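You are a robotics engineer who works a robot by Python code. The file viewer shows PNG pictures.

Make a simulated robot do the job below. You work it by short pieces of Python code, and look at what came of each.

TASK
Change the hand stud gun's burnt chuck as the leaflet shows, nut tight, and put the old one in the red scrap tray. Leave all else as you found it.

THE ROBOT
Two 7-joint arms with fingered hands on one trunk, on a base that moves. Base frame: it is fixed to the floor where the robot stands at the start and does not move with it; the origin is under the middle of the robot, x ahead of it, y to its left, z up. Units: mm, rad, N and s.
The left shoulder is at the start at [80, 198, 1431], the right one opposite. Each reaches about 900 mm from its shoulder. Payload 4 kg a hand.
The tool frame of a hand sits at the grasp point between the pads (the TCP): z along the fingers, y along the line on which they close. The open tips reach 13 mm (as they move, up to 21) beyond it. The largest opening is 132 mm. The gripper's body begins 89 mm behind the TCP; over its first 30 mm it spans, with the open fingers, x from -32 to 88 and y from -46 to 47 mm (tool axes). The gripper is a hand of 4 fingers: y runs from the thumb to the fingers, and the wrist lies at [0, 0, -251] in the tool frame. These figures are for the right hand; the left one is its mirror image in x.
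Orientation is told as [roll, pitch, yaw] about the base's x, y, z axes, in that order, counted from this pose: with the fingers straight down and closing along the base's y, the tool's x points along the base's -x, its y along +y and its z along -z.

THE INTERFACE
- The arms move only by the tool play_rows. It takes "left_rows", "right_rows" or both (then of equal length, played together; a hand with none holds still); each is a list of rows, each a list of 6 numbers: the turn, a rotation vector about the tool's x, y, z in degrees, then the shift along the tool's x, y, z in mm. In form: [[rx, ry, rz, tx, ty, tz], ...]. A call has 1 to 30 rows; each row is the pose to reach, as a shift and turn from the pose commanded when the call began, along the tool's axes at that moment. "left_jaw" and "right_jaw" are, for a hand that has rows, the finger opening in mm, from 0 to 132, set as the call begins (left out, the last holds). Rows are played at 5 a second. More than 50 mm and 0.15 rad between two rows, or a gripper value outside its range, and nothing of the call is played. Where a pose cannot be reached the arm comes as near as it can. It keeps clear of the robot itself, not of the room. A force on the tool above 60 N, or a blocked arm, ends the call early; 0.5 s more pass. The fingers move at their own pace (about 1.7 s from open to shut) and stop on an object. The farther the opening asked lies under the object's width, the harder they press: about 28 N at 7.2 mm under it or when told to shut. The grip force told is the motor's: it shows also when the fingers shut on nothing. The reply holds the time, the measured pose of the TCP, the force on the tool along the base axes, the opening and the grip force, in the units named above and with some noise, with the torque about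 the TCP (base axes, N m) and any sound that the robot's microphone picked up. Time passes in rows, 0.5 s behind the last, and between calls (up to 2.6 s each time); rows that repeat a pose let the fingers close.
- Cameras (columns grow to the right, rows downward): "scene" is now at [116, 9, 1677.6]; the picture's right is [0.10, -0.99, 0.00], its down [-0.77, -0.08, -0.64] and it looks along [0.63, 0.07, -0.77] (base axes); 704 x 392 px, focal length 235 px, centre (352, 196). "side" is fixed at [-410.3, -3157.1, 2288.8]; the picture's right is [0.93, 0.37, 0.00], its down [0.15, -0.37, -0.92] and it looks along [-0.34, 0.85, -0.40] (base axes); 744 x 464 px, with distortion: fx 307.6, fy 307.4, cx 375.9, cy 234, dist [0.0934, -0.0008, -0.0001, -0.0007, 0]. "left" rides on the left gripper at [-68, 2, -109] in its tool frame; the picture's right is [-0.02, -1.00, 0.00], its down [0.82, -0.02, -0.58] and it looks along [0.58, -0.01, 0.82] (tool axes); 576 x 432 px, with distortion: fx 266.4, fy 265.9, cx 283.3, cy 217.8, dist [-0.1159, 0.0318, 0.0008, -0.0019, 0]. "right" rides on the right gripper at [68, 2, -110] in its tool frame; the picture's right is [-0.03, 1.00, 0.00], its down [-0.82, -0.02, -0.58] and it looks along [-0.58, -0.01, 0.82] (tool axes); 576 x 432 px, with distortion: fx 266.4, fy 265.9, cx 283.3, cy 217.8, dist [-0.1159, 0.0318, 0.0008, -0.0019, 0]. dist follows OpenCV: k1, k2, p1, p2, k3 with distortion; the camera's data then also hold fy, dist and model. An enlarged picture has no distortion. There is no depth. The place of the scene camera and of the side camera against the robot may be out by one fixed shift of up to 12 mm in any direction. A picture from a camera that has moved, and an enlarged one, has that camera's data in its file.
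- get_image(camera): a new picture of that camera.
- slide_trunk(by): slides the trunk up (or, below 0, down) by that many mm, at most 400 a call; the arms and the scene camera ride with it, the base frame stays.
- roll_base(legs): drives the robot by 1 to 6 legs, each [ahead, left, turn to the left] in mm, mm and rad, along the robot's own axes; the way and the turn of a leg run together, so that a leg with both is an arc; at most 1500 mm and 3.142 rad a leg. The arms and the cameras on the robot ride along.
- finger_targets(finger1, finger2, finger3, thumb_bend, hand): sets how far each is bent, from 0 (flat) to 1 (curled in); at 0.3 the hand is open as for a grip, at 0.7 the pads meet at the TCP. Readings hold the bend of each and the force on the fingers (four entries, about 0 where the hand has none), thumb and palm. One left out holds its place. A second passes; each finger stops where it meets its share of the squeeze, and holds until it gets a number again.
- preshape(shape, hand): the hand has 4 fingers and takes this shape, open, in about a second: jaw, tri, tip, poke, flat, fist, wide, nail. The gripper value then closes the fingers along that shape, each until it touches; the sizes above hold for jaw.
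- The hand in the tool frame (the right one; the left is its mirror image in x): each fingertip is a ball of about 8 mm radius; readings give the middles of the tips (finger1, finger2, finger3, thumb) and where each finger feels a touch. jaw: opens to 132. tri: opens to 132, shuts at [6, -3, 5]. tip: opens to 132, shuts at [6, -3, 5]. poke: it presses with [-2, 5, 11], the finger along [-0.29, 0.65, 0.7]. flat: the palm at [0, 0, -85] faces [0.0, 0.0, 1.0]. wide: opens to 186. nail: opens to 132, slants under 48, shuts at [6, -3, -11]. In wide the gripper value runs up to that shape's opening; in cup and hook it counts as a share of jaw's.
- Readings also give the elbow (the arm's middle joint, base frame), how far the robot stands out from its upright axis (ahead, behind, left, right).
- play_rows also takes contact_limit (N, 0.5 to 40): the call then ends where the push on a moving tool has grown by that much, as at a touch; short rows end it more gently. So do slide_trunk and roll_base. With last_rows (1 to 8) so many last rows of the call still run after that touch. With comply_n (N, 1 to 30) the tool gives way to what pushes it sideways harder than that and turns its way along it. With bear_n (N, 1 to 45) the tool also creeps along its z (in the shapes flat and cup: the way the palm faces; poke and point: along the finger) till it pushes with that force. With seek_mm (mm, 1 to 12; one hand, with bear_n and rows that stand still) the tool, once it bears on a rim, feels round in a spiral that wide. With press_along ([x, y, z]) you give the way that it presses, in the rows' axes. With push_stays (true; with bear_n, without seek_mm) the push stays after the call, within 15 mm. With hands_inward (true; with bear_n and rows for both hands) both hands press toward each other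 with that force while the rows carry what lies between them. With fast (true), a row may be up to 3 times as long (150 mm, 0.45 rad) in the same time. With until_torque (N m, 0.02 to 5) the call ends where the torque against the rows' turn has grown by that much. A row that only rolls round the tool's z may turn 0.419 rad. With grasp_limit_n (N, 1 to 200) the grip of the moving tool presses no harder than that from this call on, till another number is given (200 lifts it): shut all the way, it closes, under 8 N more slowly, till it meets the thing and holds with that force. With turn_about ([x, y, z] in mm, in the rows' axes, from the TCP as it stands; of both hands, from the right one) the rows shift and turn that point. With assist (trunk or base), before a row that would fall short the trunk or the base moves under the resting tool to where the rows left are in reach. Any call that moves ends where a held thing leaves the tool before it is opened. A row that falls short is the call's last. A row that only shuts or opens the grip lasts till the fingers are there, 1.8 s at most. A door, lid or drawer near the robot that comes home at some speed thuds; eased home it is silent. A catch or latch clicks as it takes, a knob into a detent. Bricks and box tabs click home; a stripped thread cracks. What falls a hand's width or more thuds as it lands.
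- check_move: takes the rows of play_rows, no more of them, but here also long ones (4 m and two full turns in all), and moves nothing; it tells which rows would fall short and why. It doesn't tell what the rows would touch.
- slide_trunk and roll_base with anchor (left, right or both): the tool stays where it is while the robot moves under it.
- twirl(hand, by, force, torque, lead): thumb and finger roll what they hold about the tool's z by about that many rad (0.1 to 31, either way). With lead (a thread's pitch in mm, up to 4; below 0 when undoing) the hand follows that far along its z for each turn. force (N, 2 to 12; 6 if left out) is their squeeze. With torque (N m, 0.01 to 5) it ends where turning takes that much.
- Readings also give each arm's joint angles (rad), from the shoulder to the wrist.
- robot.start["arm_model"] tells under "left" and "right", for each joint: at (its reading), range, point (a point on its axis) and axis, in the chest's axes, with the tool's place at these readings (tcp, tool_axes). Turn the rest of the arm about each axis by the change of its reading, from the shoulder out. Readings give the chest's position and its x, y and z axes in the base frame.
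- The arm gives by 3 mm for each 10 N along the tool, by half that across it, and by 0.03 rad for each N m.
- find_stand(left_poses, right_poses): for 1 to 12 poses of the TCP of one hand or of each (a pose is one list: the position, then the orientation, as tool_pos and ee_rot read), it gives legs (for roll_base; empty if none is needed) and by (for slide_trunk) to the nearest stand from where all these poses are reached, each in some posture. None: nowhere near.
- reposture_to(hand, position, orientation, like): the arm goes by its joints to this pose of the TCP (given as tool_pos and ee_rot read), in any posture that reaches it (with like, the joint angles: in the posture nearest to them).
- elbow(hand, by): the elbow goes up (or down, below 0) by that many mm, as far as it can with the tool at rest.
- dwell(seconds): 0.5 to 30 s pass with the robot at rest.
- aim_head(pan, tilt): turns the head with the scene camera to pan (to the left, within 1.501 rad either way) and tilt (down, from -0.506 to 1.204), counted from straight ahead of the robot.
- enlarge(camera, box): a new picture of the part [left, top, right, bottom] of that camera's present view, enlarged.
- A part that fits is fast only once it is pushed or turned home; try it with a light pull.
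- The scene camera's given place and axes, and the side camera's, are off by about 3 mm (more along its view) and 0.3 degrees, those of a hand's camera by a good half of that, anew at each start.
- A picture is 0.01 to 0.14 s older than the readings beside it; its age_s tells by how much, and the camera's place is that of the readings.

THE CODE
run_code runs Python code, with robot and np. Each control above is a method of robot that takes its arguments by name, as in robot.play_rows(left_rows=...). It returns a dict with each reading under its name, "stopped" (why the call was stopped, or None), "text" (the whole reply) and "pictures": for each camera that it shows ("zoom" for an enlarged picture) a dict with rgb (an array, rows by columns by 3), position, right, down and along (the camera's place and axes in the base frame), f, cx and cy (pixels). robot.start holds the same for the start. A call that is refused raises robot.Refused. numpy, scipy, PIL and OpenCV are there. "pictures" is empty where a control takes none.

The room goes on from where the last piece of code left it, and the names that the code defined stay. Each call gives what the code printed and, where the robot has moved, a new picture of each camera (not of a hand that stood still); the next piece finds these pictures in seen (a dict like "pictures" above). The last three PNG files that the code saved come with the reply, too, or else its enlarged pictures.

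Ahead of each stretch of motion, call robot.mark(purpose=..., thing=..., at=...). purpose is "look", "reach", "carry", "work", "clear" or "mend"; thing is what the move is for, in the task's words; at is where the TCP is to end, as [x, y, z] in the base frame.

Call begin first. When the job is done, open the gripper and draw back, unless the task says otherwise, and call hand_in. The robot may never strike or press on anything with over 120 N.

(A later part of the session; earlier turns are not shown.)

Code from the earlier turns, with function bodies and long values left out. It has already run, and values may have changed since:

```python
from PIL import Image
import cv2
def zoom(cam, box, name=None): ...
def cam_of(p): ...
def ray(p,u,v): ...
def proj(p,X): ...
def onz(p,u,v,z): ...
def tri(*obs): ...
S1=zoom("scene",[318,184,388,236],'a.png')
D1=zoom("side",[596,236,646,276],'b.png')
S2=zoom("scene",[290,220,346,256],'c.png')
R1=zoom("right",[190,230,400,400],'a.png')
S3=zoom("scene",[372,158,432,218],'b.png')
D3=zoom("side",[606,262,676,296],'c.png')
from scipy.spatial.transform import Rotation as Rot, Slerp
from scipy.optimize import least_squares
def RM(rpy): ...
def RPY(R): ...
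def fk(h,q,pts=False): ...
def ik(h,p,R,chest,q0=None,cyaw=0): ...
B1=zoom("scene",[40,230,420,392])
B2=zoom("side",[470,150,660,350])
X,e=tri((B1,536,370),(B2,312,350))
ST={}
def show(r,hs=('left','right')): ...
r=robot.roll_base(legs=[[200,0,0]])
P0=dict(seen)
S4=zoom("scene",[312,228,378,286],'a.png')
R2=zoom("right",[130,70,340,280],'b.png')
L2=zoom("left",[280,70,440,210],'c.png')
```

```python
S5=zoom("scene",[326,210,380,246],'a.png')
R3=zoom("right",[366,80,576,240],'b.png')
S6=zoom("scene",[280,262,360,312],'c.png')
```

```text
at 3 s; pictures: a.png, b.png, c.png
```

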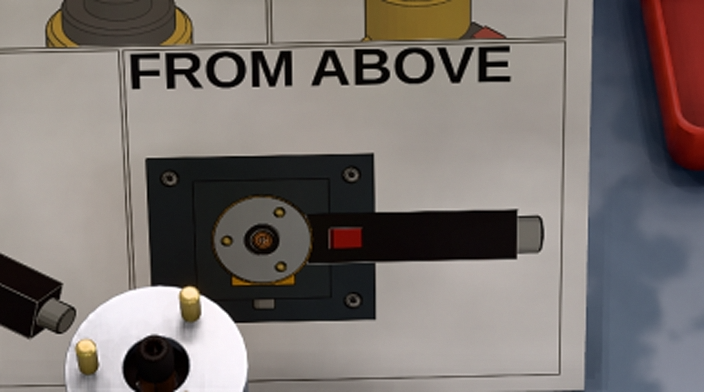

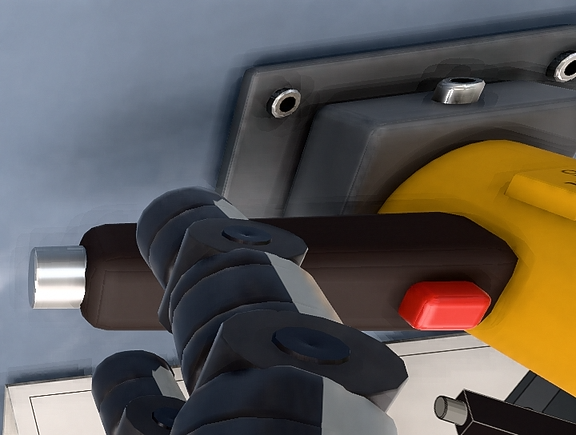

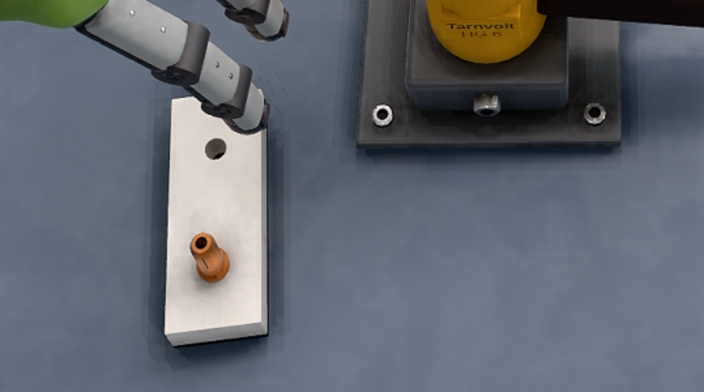

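```python
np.set_printoptions(precision=1,suppress=True)
print('old tip',tri((S1,276,62),(S4,283,95)),tri((S1,276,62),(S4,283,95),(D1,342,117)))
print('pinL',tri((S1,236,63),(S4,240,93),(D1,334,104)))
print('pinF',tri((S1,296,36),(S4,305,60),(D1,371,123)))
print('pinN',tri((S1,295,89),(S4,303,126),(D1,324,116)))
print('new tip',tri((S2,303,198),(S6,202,243),(L2,199,375)),tri((S2,303,198),(S6,202,243)))
print('hole',tri((S2,312,122),(S6,216,149),(L2,171,183)))
print('bolt L',tri((S2,510,92),(S6,382,114),(L2,409,90)))
print('bolt R',tri((S1,374,335),(S6,595,113),(R3,287,103)))
print('ring',tri((R1,239,266),(R2,362,381)),tri((R1,239,266),(R2,362,381),(S3,357,270)))
print('jawtips',tri((R1,91,76),(R2,173,72)),tri((R1,121,61),(R2,209,41)))
print('jaw root',tri((R1,115,100),(R2,207,107)),tri((R1,136,96),(R2,232,104)))
print('block corners',tri((S2,258,312),(S6,165,334),(L2,135,401)),tri((S2,372,299),(S6,261,322),(L2,246,384)))
print('plate corner',tri((S2,480,124),(S6,358,142),(L2,358,130)))
for z in (1020,):
    for uv in [(228,108),(342,108),(285,55),(285,161)]: print(onz(S4,*uv,z))
    for uv in [(223,80),(330,80),(277,38),(277,122)]: print(onz(S1,*uv,z))
l=P0['left']
for uv in [(60,0),(120,150),(165,223),(400,208),(570,198)]: print(onz(l,*uv,840))
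```

```text
old tip (array([ 656.8,   97.1, 1033.7]), [0.85, 0.85]) (array([ 656. ,   97.4, 1030.7]), [2.7, 2.26, 4.64])
pinL (array([ 653.6,  116.4, 1032.6]), [1.33, 2.55, 3.63])
pinF (array([ 673.3,   89.9, 1031.8]), [2.04, 2.89, 4.65])
pinN (array([ 640. ,   86.1, 1033.1]), [1.5, 2.68, 3.75])
new tip (array([542. , 199.7, 884.8]), [0.94, 1.06, 0.16]) (array([540.6, 198.8, 888.3]), [0.91, 0.91])
hole (array([591.7, 210.8, 851.8]), [1.05, 0.85, 0.55])
bolt L (array([618.1, 140.9, 843. ]), [1.1, 0.78, 1.45])
bolt R (array([627.5,  45.6, 848.2]), [2.41, 2.24, 4.34])
ring (array([ 801.7, -151.7,  850.7]), [0.82, 0.82]) (array([ 796.5, -150.9,  853.7]), [0.35, 2.16, 1.88])
jawtips (array([ 619.2, -226.4,  843.2]), [0.63, 0.63]) (array([ 607.2, -207.4,  844.3]), [0.37, 0.37])
jaw root (array([ 633.6, -213.7,  847.7]), [0.02, 0.02]) (array([ 633.1, -202.4,  845.6]), [0.26, 0.26])
block corners (array([513. , 214.1, 852.9]), [0.67, 1.13, 0.59]) (array([521.7, 174.7, 853.9]), [0.8, 0.9, 0.13])
plate corner (array([605.8, 150.8, 837.8]), [1.06, 0.74, 0.64])
[ 654.9  122.1 1020. ]
[ 660.2   70.3 1020. ]
[ 684.7  100.2 1020. ]
[ 631.6   92.3 1020. ]
[ 654.4  123.9 1020. ]
[ 659.8   72.4 1020. ]
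[ 683.9  101.3 1020. ]
[ 631.4   94.6 1020. ]
[686.7 428.7 840. ]
[559.6 417.5 840. ]
[465.6 389.9 840. ]
[494.8 108.1 840. ]
[ 517.  -112.2  840. ]
at 3 s; pictures: none, as the robot has not moved
```

```python
def circ(c,r,z,n=72):
    a=np.linspace(0,2*np.pi,n+1); return np.stack([c[0]+r*np.cos(a),c[1]+r*np.sin(a),np.full(n+1,float(z))],1)
def overlay(p,curves,name,crop=None,k=2):
    im=cv2.resize(p['rgb'],None,fx=k,fy=k,interpolation=cv2.INTER_CUBIC).copy()
    cols=[(255,0,0),(0,255,0),(0,255,255),(255,0,255),(255,255,0),(0,100,255)]
    for i,c in enumerate(curves):
        uv=(proj(p,c)+0.5)*k-0.5
        cv2.polylines(im,[np.round(uv*16).astype(np.int32)],False,cols[i%6],1,cv2.LINE_AA,4)
    if crop: im=im[crop[1]*k:crop[3]*k,crop[0]*k:crop[2]*k]
    Image.fromarray(im).save(name)
def big(p,name,crop,k=3):
    im=cv2.resize(p['rgb'][crop[1]:crop[3],crop[0]:crop[2]],None,fx=k,fy=k,interpolation=cv2.INTER_CUBIC); Image.fromarray(im).save(name)
G=np.array([657.3,97.0])
overlay(S1,[circ(G,26,z) for z in (1020,980,965)],'a.png',(190,20,370,240),4)
overlay(D1,[circ(G,26,z) for z in (1020,980,965)],'b.png',(240,90,400,260),4)
overlay(S4,[circ(G,26,z) for z in (1020,980,965)],'c.png',(200,40,380,240),4)
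```

```text
at 3 s; pictures: a.png, b.png, c.png
```

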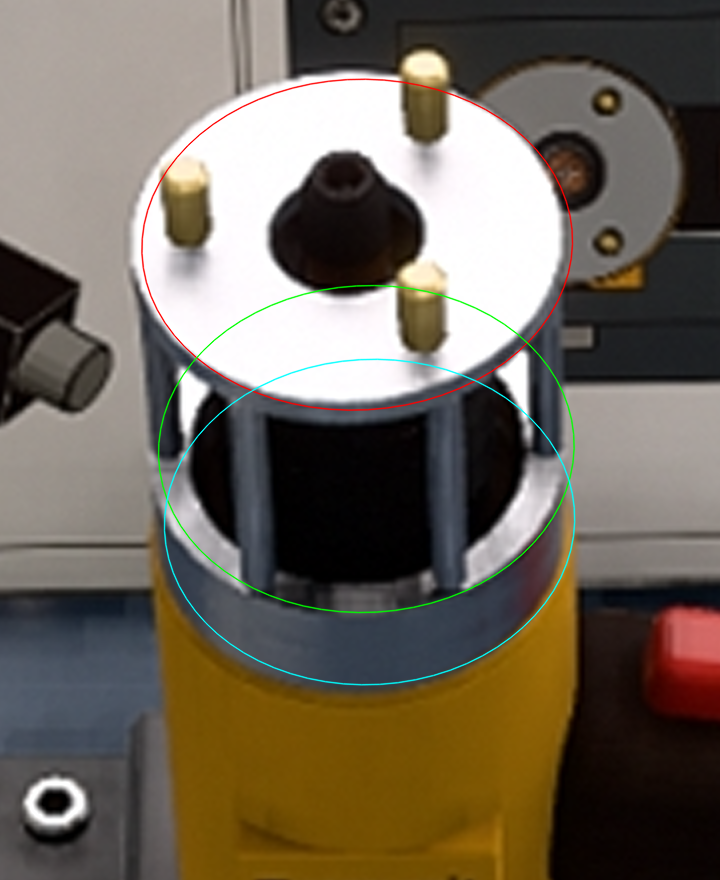

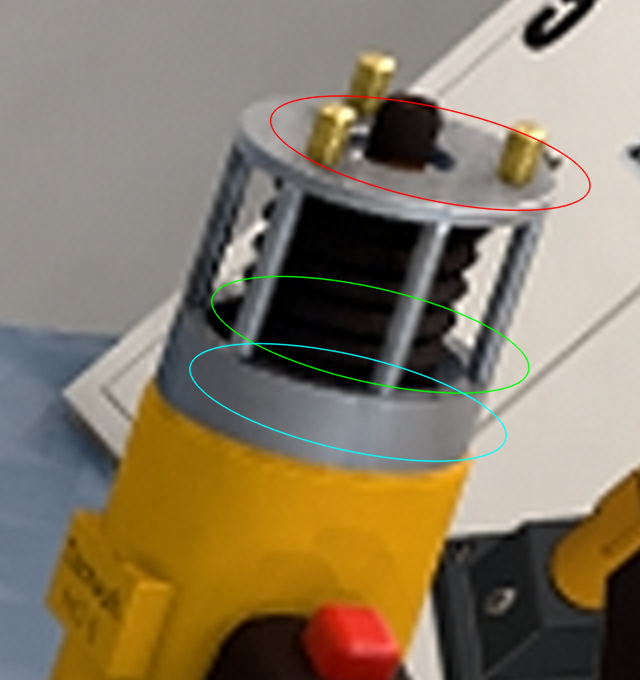

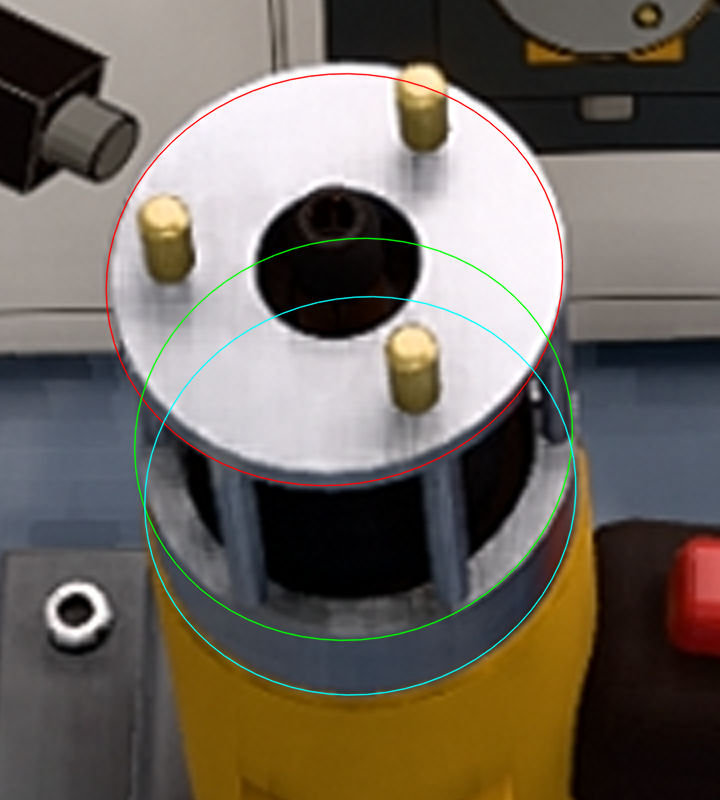

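```python
from scipy.interpolate import CubicSpline, PchipInterpolator
def meas(h): return np.array(ST[h+'_tool_pos'],float),RM(ST[h+'_ee_rot'])
def relrow(p0,Ra,p,R):
    return list(np.r_[np.degrees(Rot.from_matrix(Ra.T@R).as_rotvec()),Ra.T@(np.array(p,float)-p0)].astype(float))
def curve(p0,Ra,wps,step=40,astep=0.125,n=None,ease=True):
    """wps: list of (pos, R or None). smooth path through them, rounded by pchip"""
    P=[np.array(p0,float)]+[np.array(w[0],float) for w in wps]
    Rs=[Ra]+[w[1] for w in wps]
    d=np.array([0]+[np.linalg.norm(P[i+1]-P[i]) for i in range(len(P)-1)]); s=np.cumsum(np.maximum(d,1e-3))-1e-3
    ki=[i for i,R in enumerate(Rs) if R is not None]
    KR=[Rs[i] for i in ki]; ks=[s[i] for i in ki]
    if ki[-1]!=len(P)-1: KR.append(KR[-1]); ks.append(s[-1])
    sl=Slerp(ks,Rot.from_matrix(np.array(KR)))
    f=PchipInterpolator(s,np.array(P))
    u=np.linspace(0,s[-1],600); u[-1]=min(u[-1],ks[-1]); u[0]=ks[0]
    pp=f(u); rr=sl(u)
    cost=np.maximum(np.linalg.norm(np.diff(pp,axis=0),axis=1)/step,(rr[:-1].inv()*rr[1:]).magnitude()/astep)
    c=np.r_[0,np.cumsum(cost+1e-9)]
    nmin=int(np.ceil(c[-1]))+(1 if ease else 0)
    N=max(n or 0,nmin,1)
    w=np.ones(N)
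    if ease and N>=3: w[0]=w[-1]=0.5
    t=np.cumsum(w)/w.sum()*c[-1]
    uu=np.clip(np.interp(t,c,u),ks[0],ks[-1])
    return list(zip(f(uu),sl(uu).as_matrix()))
def plan(left=None,right=None,step=40,astep=0.125,ease=True,n=None,base=None):
    W={h:w for h,w in(('left',left),('right',right)) if w}
    B={h:(base or {}).get(h) or meas(h) for h in W}
    N=max(len(curve(*B[h],w,step,astep,n,ease)) for h,w in W.items())
    return {h+'_rows':[relrow(*B[h],p,R) for p,R in curve(*B[h],w,step,astep,N,ease)] for h,w in W.items()}
def go(left=None,right=None,step=40,astep=0.125,ease=True,n=None,base=None,hold=0,**kw):
    rows=plan(left,right,step,astep,ease,n,base)
    for k in rows: rows[k]+= [rows[k][-1]]*hold
    r=robot.play_rows(**rows,**kw)
    show(r,[k[:-5] for k in rows]); extra(r); return r
KNOWN=('clock','left_','right_','trunk travel','robot x','stands out','chest ','head pan')
def extra(r):
    for ln in r['text'].split('\n'):
        if not ln.startswith(KNOWN): print('  >>',ln)
def Y(yaw,pitch=0,roll=0): return RM([roll,pitch,yaw])
r=robot.get_image(camera='left'); print(r.keys())
rows=plan(left=[([600,225,1040],None),([635,150,1066],None),([657,97,1066],Y(-1.46))])
print(len(rows['left_rows'])); print(robot.check_move(**rows)['text'])
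```

```text
dict_keys(['stopped', 'text', 'taken', 'pictures'])
13
every row is in reach
left fingertips at the last pose, as now bent (base frame): [[729.0, 87.0, 1062.0], [725.0, 123.0, 1062.0], [578.0, 107.0, 1062.0], [582.0, 71.0, 1062.0]]
at 3 s; pictures: scene, side
```

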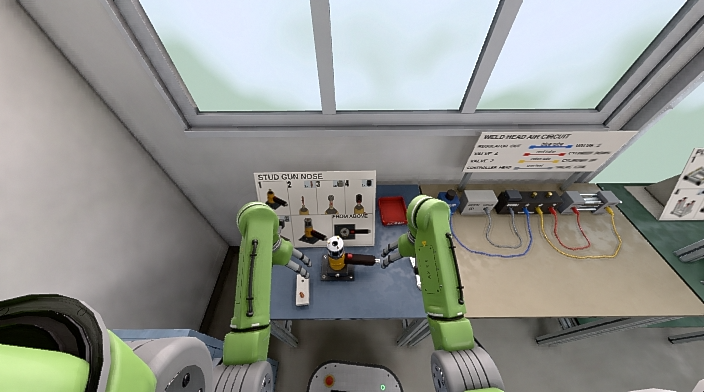

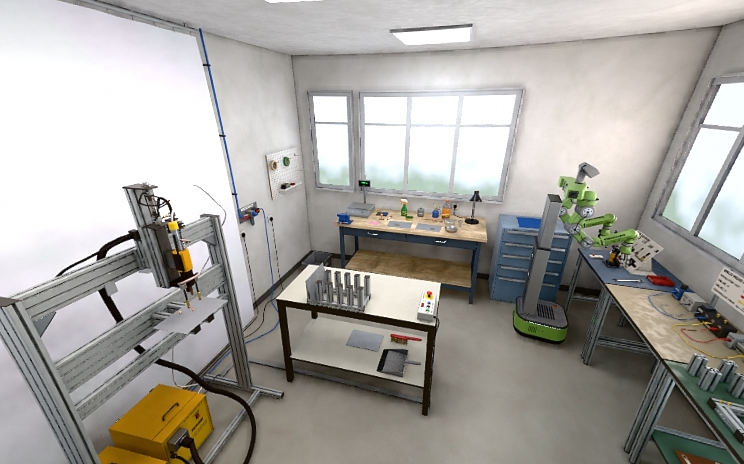

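```python
robot.mark(purpose="reach",thing="foot cage of the stud gun",at=[657,97,976])
r=go(left=[([600,225,1040],None),([635,150,1066],None),([657,97,1066],Y(-1.46))],left_jaw=84)
print(r['left_joint angles'],r['left_fingertips'])
LA=zoom("left",[180,60,390,218],'a.png')
```

```text
stopped: None t 6.6
left pos [654.4, 97.3, 1067.4] rot [0.004, 0.002, -1.459] F [-0.5, -1.0, 0.6] M [0.02, 0.03, 0.0] open 82.0 grip 0.0
  >> left joints allow a turn about the tool's z of: [4.538, -1.571]
[-0.267, -0.412, 1.414, 1.028, 1.176, -2.735, 1.557] [[-17.6, 50.4, 4.7], [17.5, 50.2, 5.3], [17.6, -50.6, 4.3], [-18.2, -49.8, 5.1]]
at 7 s; pictures: scene, left, side, a.png
```

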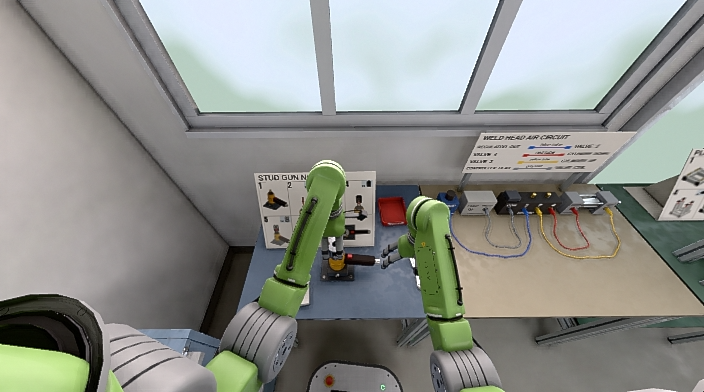

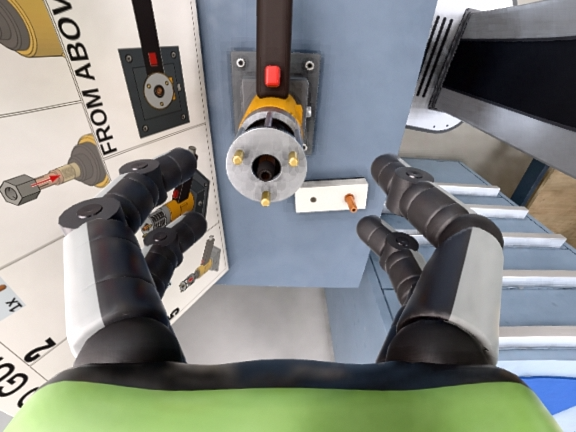

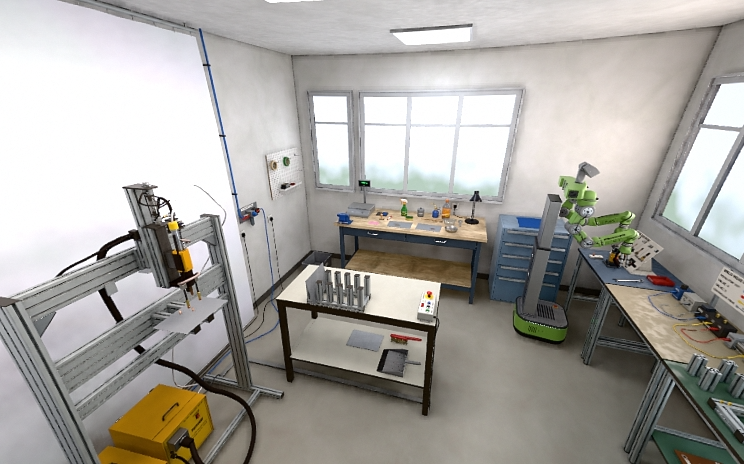

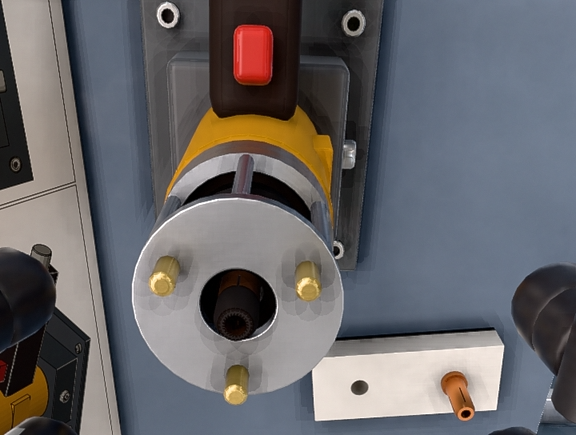

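```python
print('new tip',tri((L2,199,375),(LA,466,412)))
print('hole',tri((L2,171,183),(LA,359,387)))
print('bolt L',tri((L2,409,90),(LA,337,249)))
print('old tip',tri((S4,283,95),(LA,235,322)),tri((S1,276,62),(LA,235,322)))
print('pinL',tri((S4,240,93),(LA,236,396)))
print('pinF',tri((S4,305,60),(LA,161,286)))
print('pinN',tri((S4,303,126),(LA,308,290)))
def fitcirc(P):
    P=np.array(P)[:,:2]; A=np.c_[2*P,np.ones(len(P))]; s=np.linalg.lstsq(A,(P**2).sum(1),rcond=None)[0]
    r=np.sqrt(s[2]+s[0]**2+s[1]**2); return s[:2],r,np.std(np.linalg.norm(P-s[:2],axis=1))
rim=[(132.5,295),(343.5,295),(238,196),(200,387),(280,385),(165,225),(312,225)]
for z in (1014,1017,1020,1023): print(z,fitcirc([onz(LA,*uv,z) for uv in rim]))
overlay(LA,[circ([658.5,97.5],26,z) for z in (1017,976,962)],'a.png',(100,90,380,420),3)
```

```text
new tip (array([548.4, 202.3, 895. ]), [0.66, 0.66])
hole (array([596.9, 212.6, 865.8]), [1.03, 1.03])
bolt L (array([621.2, 144.3, 853.4]), [0.53, 0.53])
old tip (array([ 663.3,  100.3, 1026.7]), [3.85, 3.85]) (array([ 664.4,  101.1, 1026.9]), [2.55, 2.55])
pinL (array([ 660.7,  119. , 1030.2]), [3.81, 3.81])
pinF (array([ 680.7,   92.4, 1029.6]), [3.82, 3.82])
pinN (array([ 647.8,   89.2, 1027.7]), [3.79, 3.79])
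1014 (array([665., 105.]), np.float64(27.104953647235025), np.float64(0.3948872617998305))
1017 (array([665. , 103.6]), np.float64(26.60882880927369), np.float64(0.38765930703844664))
1020 (array([665. , 102.2]), np.float64(26.112703971311408), np.float64(0.38043135227703956))
1023 (array([665. , 100.8]), np.float64(25.61657913335168), np.float64(0.3732033975157027))
at 7 s; pictures: a.png
```

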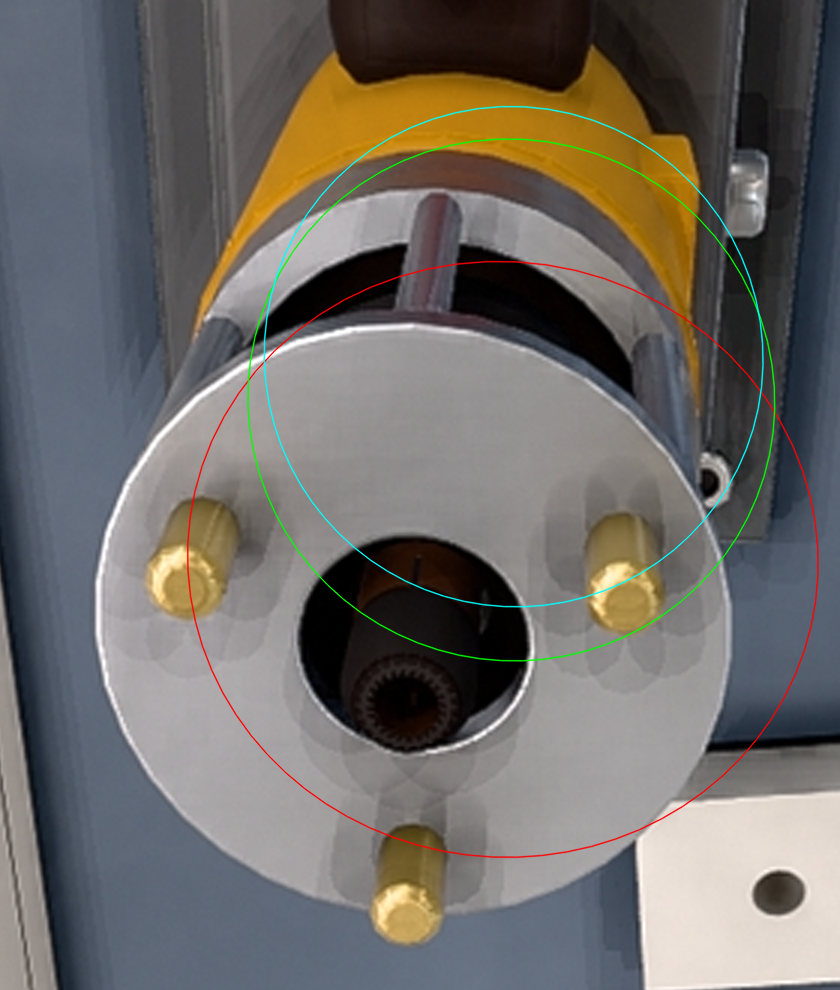

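```python
OBS=[]  # (camname, pic, pointname, u, v, sigma_px)
def add(cam,p,sig=1.0,**pts):
    for k,(u,v) in pts.items(): OBS.append((cam,p,k,u,v,sig))
add('scene',S1,old=(276,62),pinL=(236,63),pinF=(296,36),pinN=(295,89),bR=(374,335),bL=(197,336),bFL=(203,220),hole=(60,356))
add('scene',S2,1.3,new=(303,198),hole=(312,122),bL=(510,92),cNL=(258,312),cNR=(372,299),cFL=(257,71),cFR=(364,60))
add('scene',S3,ring=(357,270))
add('scene',S4,old=(283,95),pinL=(240,93),pinF=(305,60),pinN=(303,126),bL=(209,328),bR=(393,327),bFL=(219,193),hole=(65,358))
add('scene',S6,new=(202,243),hole=(216,149),bL=(382,114),bR=(595,113),cNL=(165,334),cNR=(261,322),cFL=(171,99))
add('left',L2,new=(199,375),hole=(171,183),bL=(409,90),cNL=(135,401),cNR=(246,384),cFL=(92,110),cFR=(233,82))
add('left',LA,new=(466,412),hole=(359,387),bL=(337,249),bR=(353,22),old=(235,322),pinL=(236,396),pinF=(161,286),pinN=(308,290),cFL=(315,420),cNL=(498,409),cNR=(504,344))
add('right',R1,ring=(239,266),j1=(91,76),j2=(121,61),j3=(115,100),j4=(136,96),bR=(565,179))
add('right',R2,ring=(362,381),j1=(173,72),j2=(209,41),j3=(207,107),j4=(232,104))
add('right',R3,bR=(287,103),bL=(569,67))
add('side',D1,1.5,old=(342,117),pinL=(334,104),pinF=(371,123),pinN=(324,116),new=(95,197),hole=(150,233))
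add('side',D3,1.5,ring=(383,245))
CAL={c:np.zeros(6) for c in('scene','side','left','right')}
def corrected(p,cam,cal=None,ex=None):
    x=(CAL[cam] if cal is None else cal).copy()
    if ex is not None: x=x+ex
    c=cam_of(p); Rc=c['R']; U,_,Vt=np.linalg.svd(Rc); Rc=U@Vt
    q=dict(p); q['position']=c['pos']+Rc.T@x[:3]
    R2_=Rot.from_rotvec(x[3:]).as_matrix()@Rc
    q['right'],q['down'],q['along']=R2_
    return q
def BA(verbose=True):
    names=sorted({o[2] for o in OBS}); cams=['scene','side','left','right']
    keys=[]; 
    for o in OBS:
        k=(o[0],tuple(np.round(o[1]['position'],0)))
        if k not in keys: keys.append(k)
    X0=np.array([tri(*[(o[1],o[3],o[4]) for o in OBS if o[2]==n])[0] for n in names])
    pri={'scene':[6]*3+[.003]*3,'side':[6]*3+[.003]*3,'left':[1.1]*3+[.002]*3,'right':[1.1]*3+[.002]*3}
    sp=np.array([.35]*3+[.0015]*3)
    nk=len(keys)
    def unpack(x): return {c:x[6*i:6*i+6]*np.array(pri[c]) for i,c in enumerate(cams)},x[24:24+6*nk].reshape(-1,6)*sp,x[24+6*nk:].reshape(-1,3)
    groups={}
    for o in OBS: groups.setdefault(id(o[1]),[]).append(o)
    def f(x):
        cal,ex,X=unpack(x); res=[x[:24+6*nk]]
        for g in groups.values():
            o=g[0]; q=corrected(o[1],o[0],cal[o[0]],ex[keys.index((o[0],tuple(np.round(o[1]['position'],0))))])
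            uv=proj(q,[X[names.index(a[2])] for a in g])
            res.append(((uv-np.array([a[3:5] for a in g]))/np.array([a[5] for a in g])[:,None]).ravel())
        return np.concatenate(res)
    s=least_squares(f,np.r_[np.zeros(24+6*nk),X0.ravel()],loss='soft_l1',f_scale=2)
    cal,ex,X=unpack(s.x); CAL.update(cal)
    cov=np.linalg.inv(s.jac.T@s.jac); sd=np.sqrt(np.diag(cov))[24+6*nk:].reshape(-1,3)
    if verbose:
        for c in cams: print(c,cal[c][:3],np.degrees(cal[c][3:]).round(2).tolist())
        for n,x,e in zip(names,X,sd): print(n,x,e)
        print('rms',np.sqrt(np.mean(s.fun[24+6*nk:]**2)),'max',np.abs(s.fun[24+6*nk:]).max())
    return dict(zip(names,X))
PT=BA()
```

```text
scene [-1.3 -5.   9.6] [-0.05, -0.0, -0.34]
side [ 1.3 -0.2 -2.1] [-0.04, -0.13, 0.02]
left [ 0.8 -0.4 -0.9] [-0.08, -0.06, -0.0]
right [ 3.8 -0.4  0.2] [0.08, -0.05, 0.05]
bFL [694.7 150.1 857.3] [2.3 1.  4.1]
bL [621.7 142.8 853.6] [0.6 0.7 1.4]
bR [631.3  48.  854.6] [0.7 0.8 1.6]
cFL [615.9 235.8 863.8] [0.6 0.7 1.6]
cFR [624.1 197.  864.1] [0.7 0.7 1.6]
cNL [519.6 214.7 863.5] [0.7 0.7 1.5]
cNR [528.1 176.3 863.6] [0.6 0.7 1.5]
hole [596.2 211.1 863.8] [0.6 0.7 1.5]
j1 [ 620.6 -222.8  841.6] [1.  1.5 1.8]
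j2 [ 608.5 -203.6  842.6] [0.9 1.5 1.7]
j3 [ 635.  -209.9  846.2] [1.  1.5 1.8]
j4 [ 634.5 -198.6  844. ] [1.  1.5 1.8]
new [548.  200.6 894.3] [0.6 0.7 1.4]
old [ 664.4   99.  1034.2] [0.7 0.8 1.3]
pinF [ 681.4   91.7 1035.8] [0.7 0.8 1.4]
pinL [ 662.2  118.  1035.6] [0.7 0.8 1.3]
pinN [ 649.2   88.2 1035.5] [0.6 0.7 1.3]
ring [ 804.  -147.6  849.9] [1.1 1.3 1.4]
rms 7.007892975791746 max 80.25072574377077
at 7 s; pictures: none, as the robot has not moved
```

```python
OBS=[o for o in OBS if not(o[1] is R1 and o[2]=='bR')]
PT=BA()
def C(p,cam): return corrected(p,cam)
for z in (1020,1023,1026,1029): print(z,fitcirc([onz(C(LA,'left'),*uv,z) for uv in rim]), fitcirc([onz(C(S4,'scene'),*uv,z) for uv in [(228,108),(342,108),(285,55),(285,158)]]))
```

```text
scene [-2.8 -4.6  5.3] [-0.07, -0.13, -0.38]
side [ 1.8 -0.6 -3.2] [-0.01, -0.11, 0.02]
left [ 0.4 -1.  -0.8] [-0.09, -0.02, 0.01]
right [0.7 0.5 0.4] [0.04, -0.05, 0.02]
bFL [695.6 150.2 854.6] [2.3 1.  4.1]
bL [621.9 142.9 851.1] [0.6 0.6 1.4]
bR [631.7  47.8 850.9] [0.6 0.7 1.5]
cFL [616.1 236.6 861.5] [0.6 0.7 1.5]
cFR [624.4 197.5 861.7] [0.7 0.7 1.6]
cNL [519.2 215.4 861.2] [0.6 0.7 1.4]
cNR [527.7 176.8 861.3] [0.6 0.7 1.4]
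hole [596.3 211.8 861.6] [0.6 0.7 1.4]
j1 [ 620.4 -225.5  842.9] [1.  1.2 1.7]
j2 [ 608.3 -206.5  844.1] [0.9 1.1 1.7]
j3 [ 634.7 -212.7  847.5] [1.  1.2 1.7]
j4 [ 634.2 -201.5  845.4] [1.  1.1 1.7]
new [547.8 201.2 892.2] [0.6 0.7 1.3]
old [ 664.9   99.1 1032.9] [0.7 0.7 1.3]
pinF [ 681.9   91.6 1034.6] [0.7 0.8 1.4]
pinL [ 662.6  118.1 1034.3] [0.7 0.8 1.3]
pinN [ 649.5   88.2 1034.2] [0.6 0.7 1.3]
ring [ 803.3 -150.3  850.5] [1.1 1.1 1.4]
rms 0.4678906721164475 max 1.9917247810409862
1020 (array([664.7, 100.6]), np.float64(26.09053867334049), np.float64(0.37779279786391695)) (array([666.4,  99.2]), np.float64(26.058616684911136), np.float64(0.03391141369228993))
1023 (array([664.7,  99.2]), np.float64(25.59502053334753), np.float64(0.3706176610512372)) (array([664.9,  98.8]), np.float64(25.938880815497345), np.float64(0.03375559526761425))
1026 (array([664.7,  97.8]), np.float64(25.099502393361483), np.float64(0.3634425242385804)) (array([663.3,  98.4]), np.float64(25.819144946094713), np.float64(0.03359977684293173))
1029 (array([664.6,  96.4]), np.float64(24.603984253377664), np.float64(0.35626738742591796)) (array([661.8,  98. ]), np.float64(25.699409076686656), np.float64(0.03344395841822646))
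at 7 s; pictures: none, as the robot has not moved
```

```python
G=np.array([664.8,99.0]); YL=-1.46
r=go(left=[([G[0],G[1],1045],Y(YL)),([G[0],G[1],981],Y(YL))],step=25)
LB=zoom("left",[120,60,450,308],'a.png')
print(r['left_fingertips'])
```

```text
stopped: None t 8.2
left pos [663.0, 97.4, 979.5] rot [-0.003, -0.007, -1.458] F [0.6, 0.4, 0.0] M [0.04, -0.01, -0.03] open 82.0 grip 0.1
  >> left joints allow a turn about the tool's z of: [4.538, -1.92]
[[-17.6, 50.4, 4.7], [17.5, 50.2, 5.3], [17.6, -50.6, 4.3], [-18.2, -49.8, 5.1]]
at 8 s; pictures: scene, left, side, a.png
```

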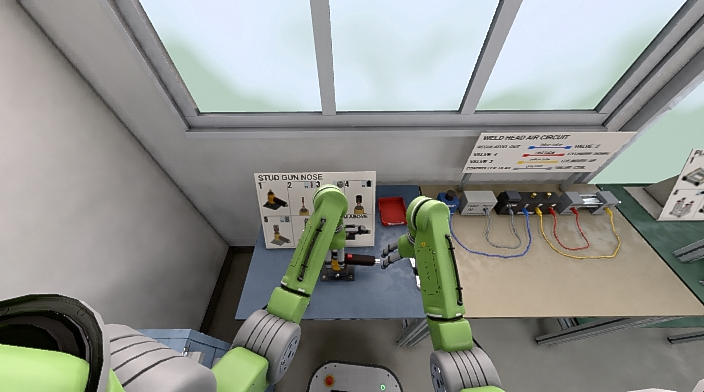

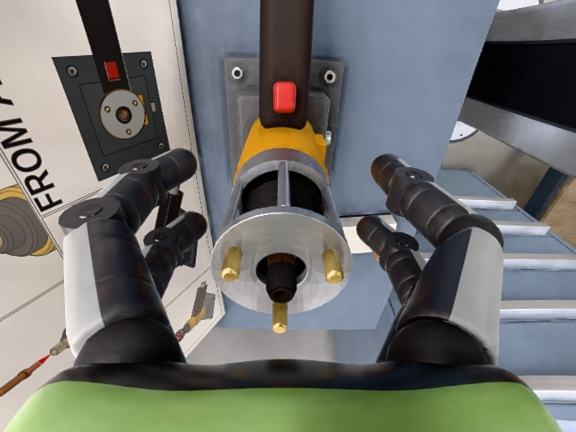

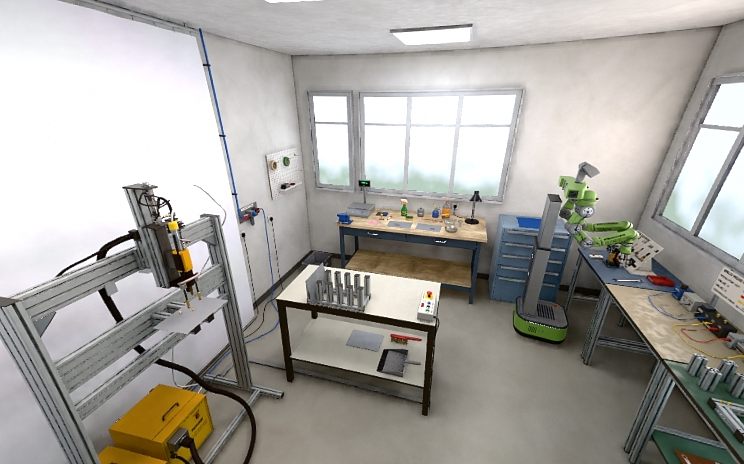

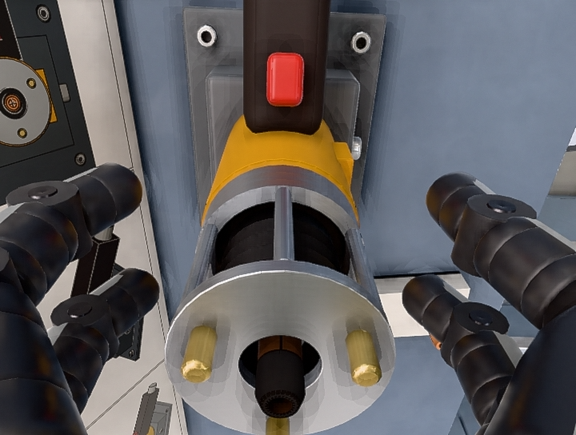

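```python
add('left',LB,1.5,bR=(362,42),bFR=(206,36),old=(280,405),pinF=(196,372),pinN=(367,374))
add('left',LA,bFR=(167,14))
PT=BA()
def toolpts(h,pts):
    p,R=meas(h); return np.array(pts)@R.T+p
tips=toolpts('left',ST['left_fingertips'])
def sphere(p,c,r=8):
    o=np.array(p['position']); d=(c-o)/np.linalg.norm(c-o); a=np.cross(d,[0.3,0.5,0.8]); a/=np.linalg.norm(a); b=np.cross(d,a)
    t=np.linspace(0,2*np.pi,40); return c+r*(np.outer(np.cos(t),a)+np.outer(np.sin(t),b))
q=C(LB,'left'); g=PT['old'][:2]
overlay(q,[circ(g,26,z) for z in (1023,982,968)]+[sphere(q,t) for t in tips],'a.png',k=2)
```

```text
scene [-3.6 -4.   4.9] [-0.1, -0.17, -0.38]
side [ 2.  -0.3 -3.7] [-0.01, -0.11, 0.01]
left [ 0.1 -1.  -1.4] [-0.1, -0.02, 0.02]
right [0.5 0.3 0.8] [0.03, -0.04, 0.02]
bFL [696.  150.4 853.5] [2.3 1.  4.1]
bFR [704.   52.8 880. ] [ 4.1  2.8 28.9]
bL [622.1 143.  850.3] [0.6 0.6 1.4]
bR [632.   47.8 849.9] [0.6 0.6 1.4]
cFL [616.3 237.  860.6] [0.6 0.7 1.5]
cFR [624.6 197.7 860.7] [0.6 0.6 1.5]
cNL [519.1 215.7 860.6] [0.6 0.7 1.4]
cNR [527.6 177.  860.6] [0.6 0.6 1.4]
hole [596.4 212.1 860.7] [0.6 0.6 1.4]
j1 [ 620.4 -225.9  842.5] [1.  1.2 1.7]
j2 [ 608.4 -206.8  843.6] [0.9 1.1 1.7]
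j3 [ 634.8 -213.   847. ] [1.  1.1 1.8]
j4 [ 634.3 -201.8  844.9] [1.  1.1 1.8]
new [547.7 201.4 891.6] [0.5 0.6 1.3]
old [ 665.2   99.3 1032.3] [0.6 0.7 1.2]
pinF [ 682.6   92.  1032.9] [0.7 0.7 1.2]
pinL [ 663.   118.5 1033.4] [0.6 0.7 1.2]
pinN [ 649.8   88.5 1032.6] [0.6 0.7 1.2]
ring [ 803.5 -150.6  849.8] [1.1 1.1 1.4]
rms 0.5121520930274766 max 1.8218506425656074
at 8 s; pictures: a.png
```

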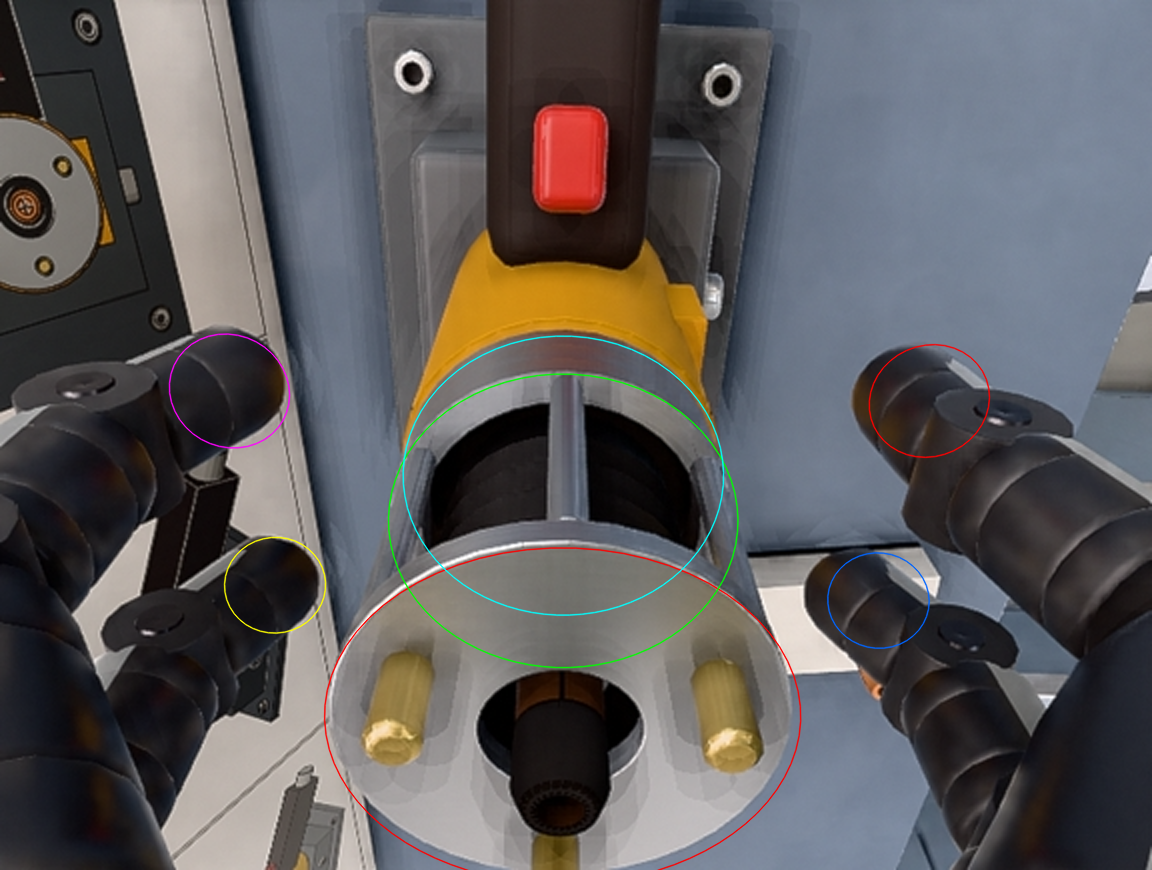

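```python
def rel(h,ds,rot=None,**kw):
    """rows given as base-frame shifts from the commanded pose"""
    p,R=meas(h); rows=[]
    for i,d in enumerate(ds):
        rv=np.zeros(3) if rot is None else np.degrees(R.T@np.array(rot[i],float))
        rows.append([float(x) for x in np.r_[rv,R.T@np.array(d,float)]])
    r=robot.play_rows(**{h+'_rows':rows},**kw); show(r,[h]); extra(r); return r
def fing(r,h): print(' tips',r[h+'_fingertips'],'ff',r[h+'_finger forces'],{k:v for k,v in r.items() if h in k and 'touch' in k})
r=rel('left',[[1,1.5,0]]*5,left_jaw=30); fing(r,'left')
print(r['text'])
```

```text
stopped: None t 9.6
left pos [664.9, 97.8, 979.3] rot [-0.004, -0.006, -1.461] F [-0.5, 0.7, 0.8] M [-0.02, -0.01, -0.13] open 35.5 grip 19.5
  >> left joints allow a turn about the tool's z of: [4.538, -1.92]
 tips [[-18.3, 23.6, 3.9], [17.7, 23.8, 4.2], [17.2, -23.7, 3.7], [-18.7, -24.2, 4.4]] ff [21.5, 20.1, 20.3, 0.1, 20.7, 0.0] {'left_touch': [[-16.3, 20.3, 4.5], [15.9, 19.4, 3.2], [15.9, -19.7, 3.8], [-17.1, -19.6, 4.7]]}
clock: 9.6
left_tool_pos: [664.9, 97.8, 979.3]
left_ee_rot: [-0.004, -0.006, -1.461]
left_ft_force: [-0.5, 0.7, 0.8]
left_mean force: [-0.68, 0.3, 0.01]
left_moment: [-0.02, -0.01, -0.13]
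left_opening: 35.5
left_grip_force: 19.5
left_shape: jaw
left_bend: [0.61, 0.61, 0.61, 0.59]
left_finger forces: [21.5, 20.1, 20.3, 0.1, 20.7, 0.0]
left_fingertips: [[-18.3, 23.6, 3.9], [17.7, 23.8, 4.2], [17.2, -23.7, 3.7], [-18.7, -24.2, 4.4]]
left_touch: [[-16.3, 20.3, 4.5], [15.9, 19.4, 3.2], [15.9, -19.7, 3.8], [-17.1, -19.6, 4.7]]
left_joint angles: [-0.248, -0.283, 1.025, 1.147, 0.929, -2.417, 1.283]
left_elbow: [369.8, 177.0, 1169.9]
right_tool_pos: [642.8, -130.7, 986.2]
right_ee_rot: [0.0, 0.003, -0.001]
right_ft_force: [-0.1, -0.8, 0.6]
right_mean force: [0.48, 0.05, 0.04]
right_moment: [0.01, 0.0, 0.0]
right_opening: 132.0
right_grip_force: 0.0
right_shape: jaw
right_bend: [0.3, 0.3, 0.3, 0.3]
right_finger forces: [0.0, 0.0, 0.1, 0.0, 0.1, 0.0]
right_fingertips: [[18.4, 73.6, 5.0], [-17.8, 75.0, 4.6], [-18.3, -74.7, 4.7], [17.8, -74.9, 5.2]]
right_joint angles: [-0.185, -0.279, 0.833, 1.443, 2.03, 2.658, 0.644]
right_elbow: [355.1, -184.6, 1145.4]
left joints allow a turn about the tool's z of: [4.538, -1.92]
trunk travel left (down, up): [-840.0, 0.0]
robot x, y, heading: [201.3, 2.6, -0.001]
stands out: [529.0, 275.0, 280.0, 277.0]
chest position: [202.6, 0.5, 1430.8]
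chest axes: [[1.0, -0.0009, -0.0021], [0.0009, 1.0, -0.0001], [0.0021, 0.0001, 1.0]]
head pan, tilt: [0.103, 0.881]
at 10 s; pictures: scene, left, side
```

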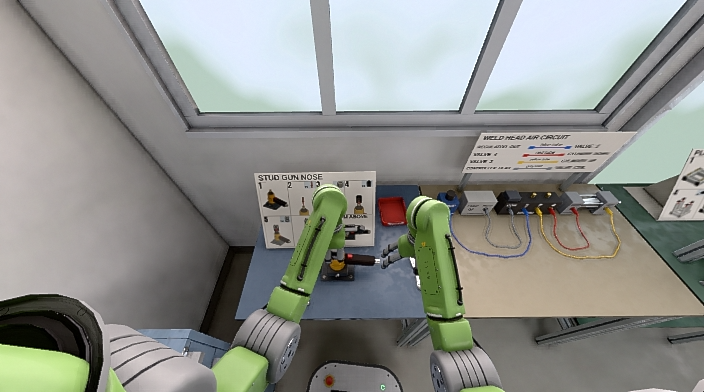

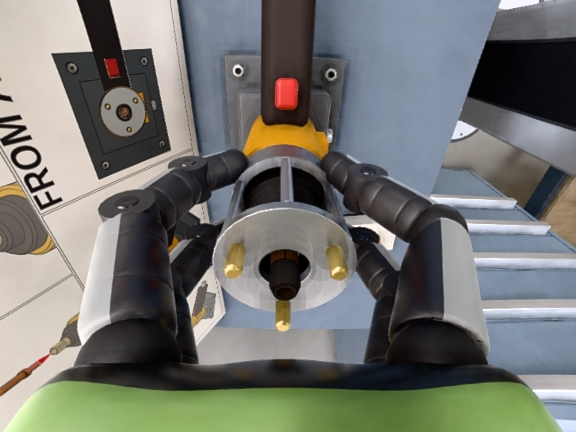

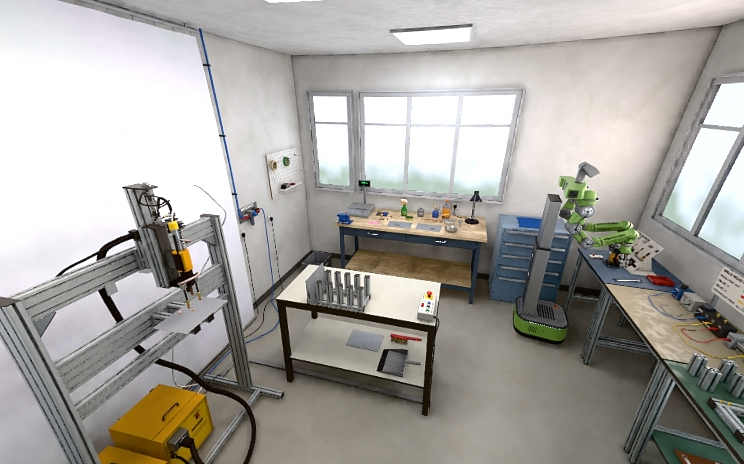

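```python
CAGE_SEAT=meas('left'); LCseat=zoom("left",[150,100,420,340])
robot.mark(purpose="work",thing="foot cage of the stud gun",at=[665,98,1000])
r=rel('left',[[0,0,z] for z in (3,6,10,15,20)],contact_limit=35); fing(r,'left')
```

```text
stopped: None t 11.1
left pos [665.0, 99.9, 1000.5] rot [-0.003, -0.004, -1.459] F [-0.8, -0.1, 0.3] M [0.02, 0.03, 0.03] open 35.4 grip 21.6
  >> left joints allow a turn about the tool's z of: [4.538, -1.92]
  >> heard: pop
 tips [[-18.3, 23.6, 3.9], [17.7, 23.8, 4.2], [17.2, -23.7, 3.7], [-18.7, -24.2, 4.4]] ff [21.9, 21.2, 21.7, 0.1, 20.7, 0.0] {'left_touch': [[-16.1, 20.1, 4.6], [15.3, 20.6, 4.0], [15.5, -19.9, 4.8], [-16.5, -19.6, 3.2]]}
at 11 s; pictures: scene, left, side, 041_zoom.png
```

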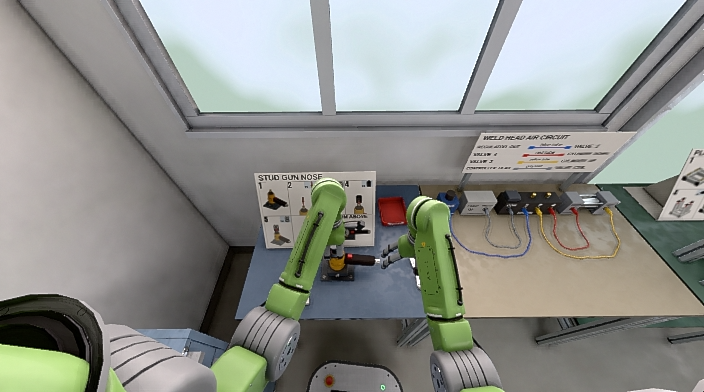

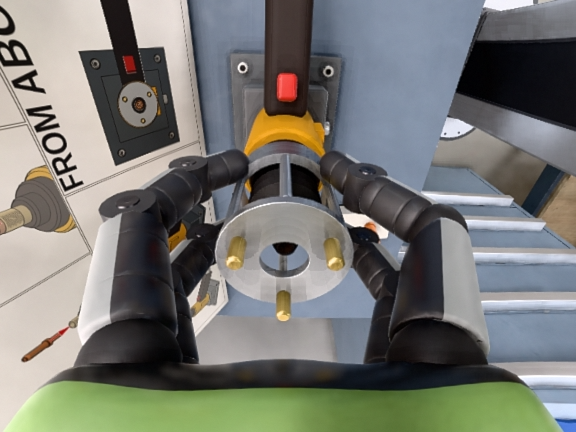

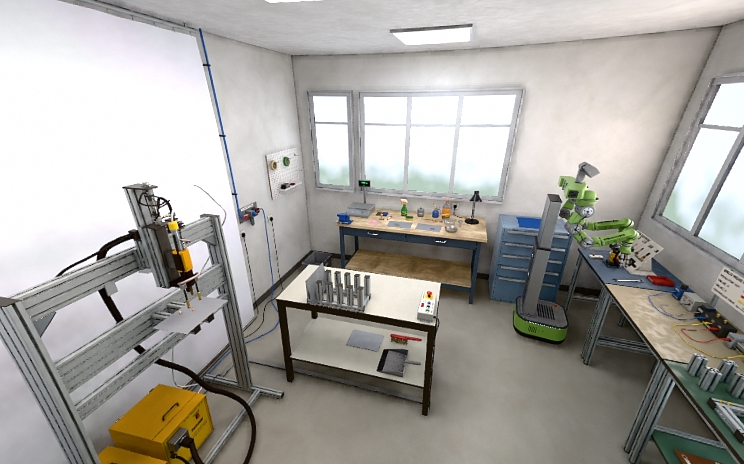

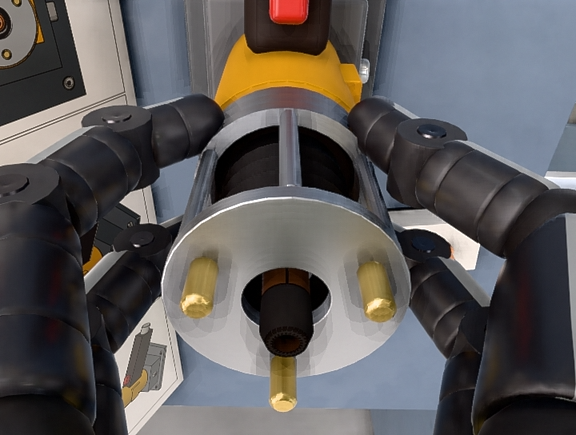

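```python
CP=np.array([612.,308.])
robot.mark(purpose="carry",thing="foot cage of the stud gun",at=[612,308,853])
r=go(left=[([665,98.5,1030],None),([665,99,1060],None),([655,150,1062],None),([622,280,980],None),([CP[0],CP[1],900],None),([CP[0],CP[1],868],Y(YL))],step=36)
fing(r,'left')
S7=zoom("scene",[312,228,378,286],'a.png')
D7=zoom("side",[600,240,640,272],'b.png')
```

```text
stopped: None t 14.0
left pos [612.4, 307.4, 867.3] rot [-0.002, 0.001, -1.46] F [-0.4, -0.6, -0.4] M [0.04, 0.03, -0.02] open 35.2 grip 20.0
  >> left joints allow a turn about the tool's z of: [3.491, -2.618]
 tips [[-18.3, 23.6, 3.9], [17.7, 23.8, 4.2], [17.2, -23.7, 3.7], [-18.7, -24.2, 4.4]] ff [21.3, 21.0, 21.0, 0.0, 21.0, 0.0] {'left_touch': [[-15.7, 21.1, 3.9], [16.1, 19.4, 3.8], [15.8, -20.0, 4.3], [-15.9, -19.7, 3.8]]}
at 14 s; pictures: scene, left, side, a.png, b.png
```

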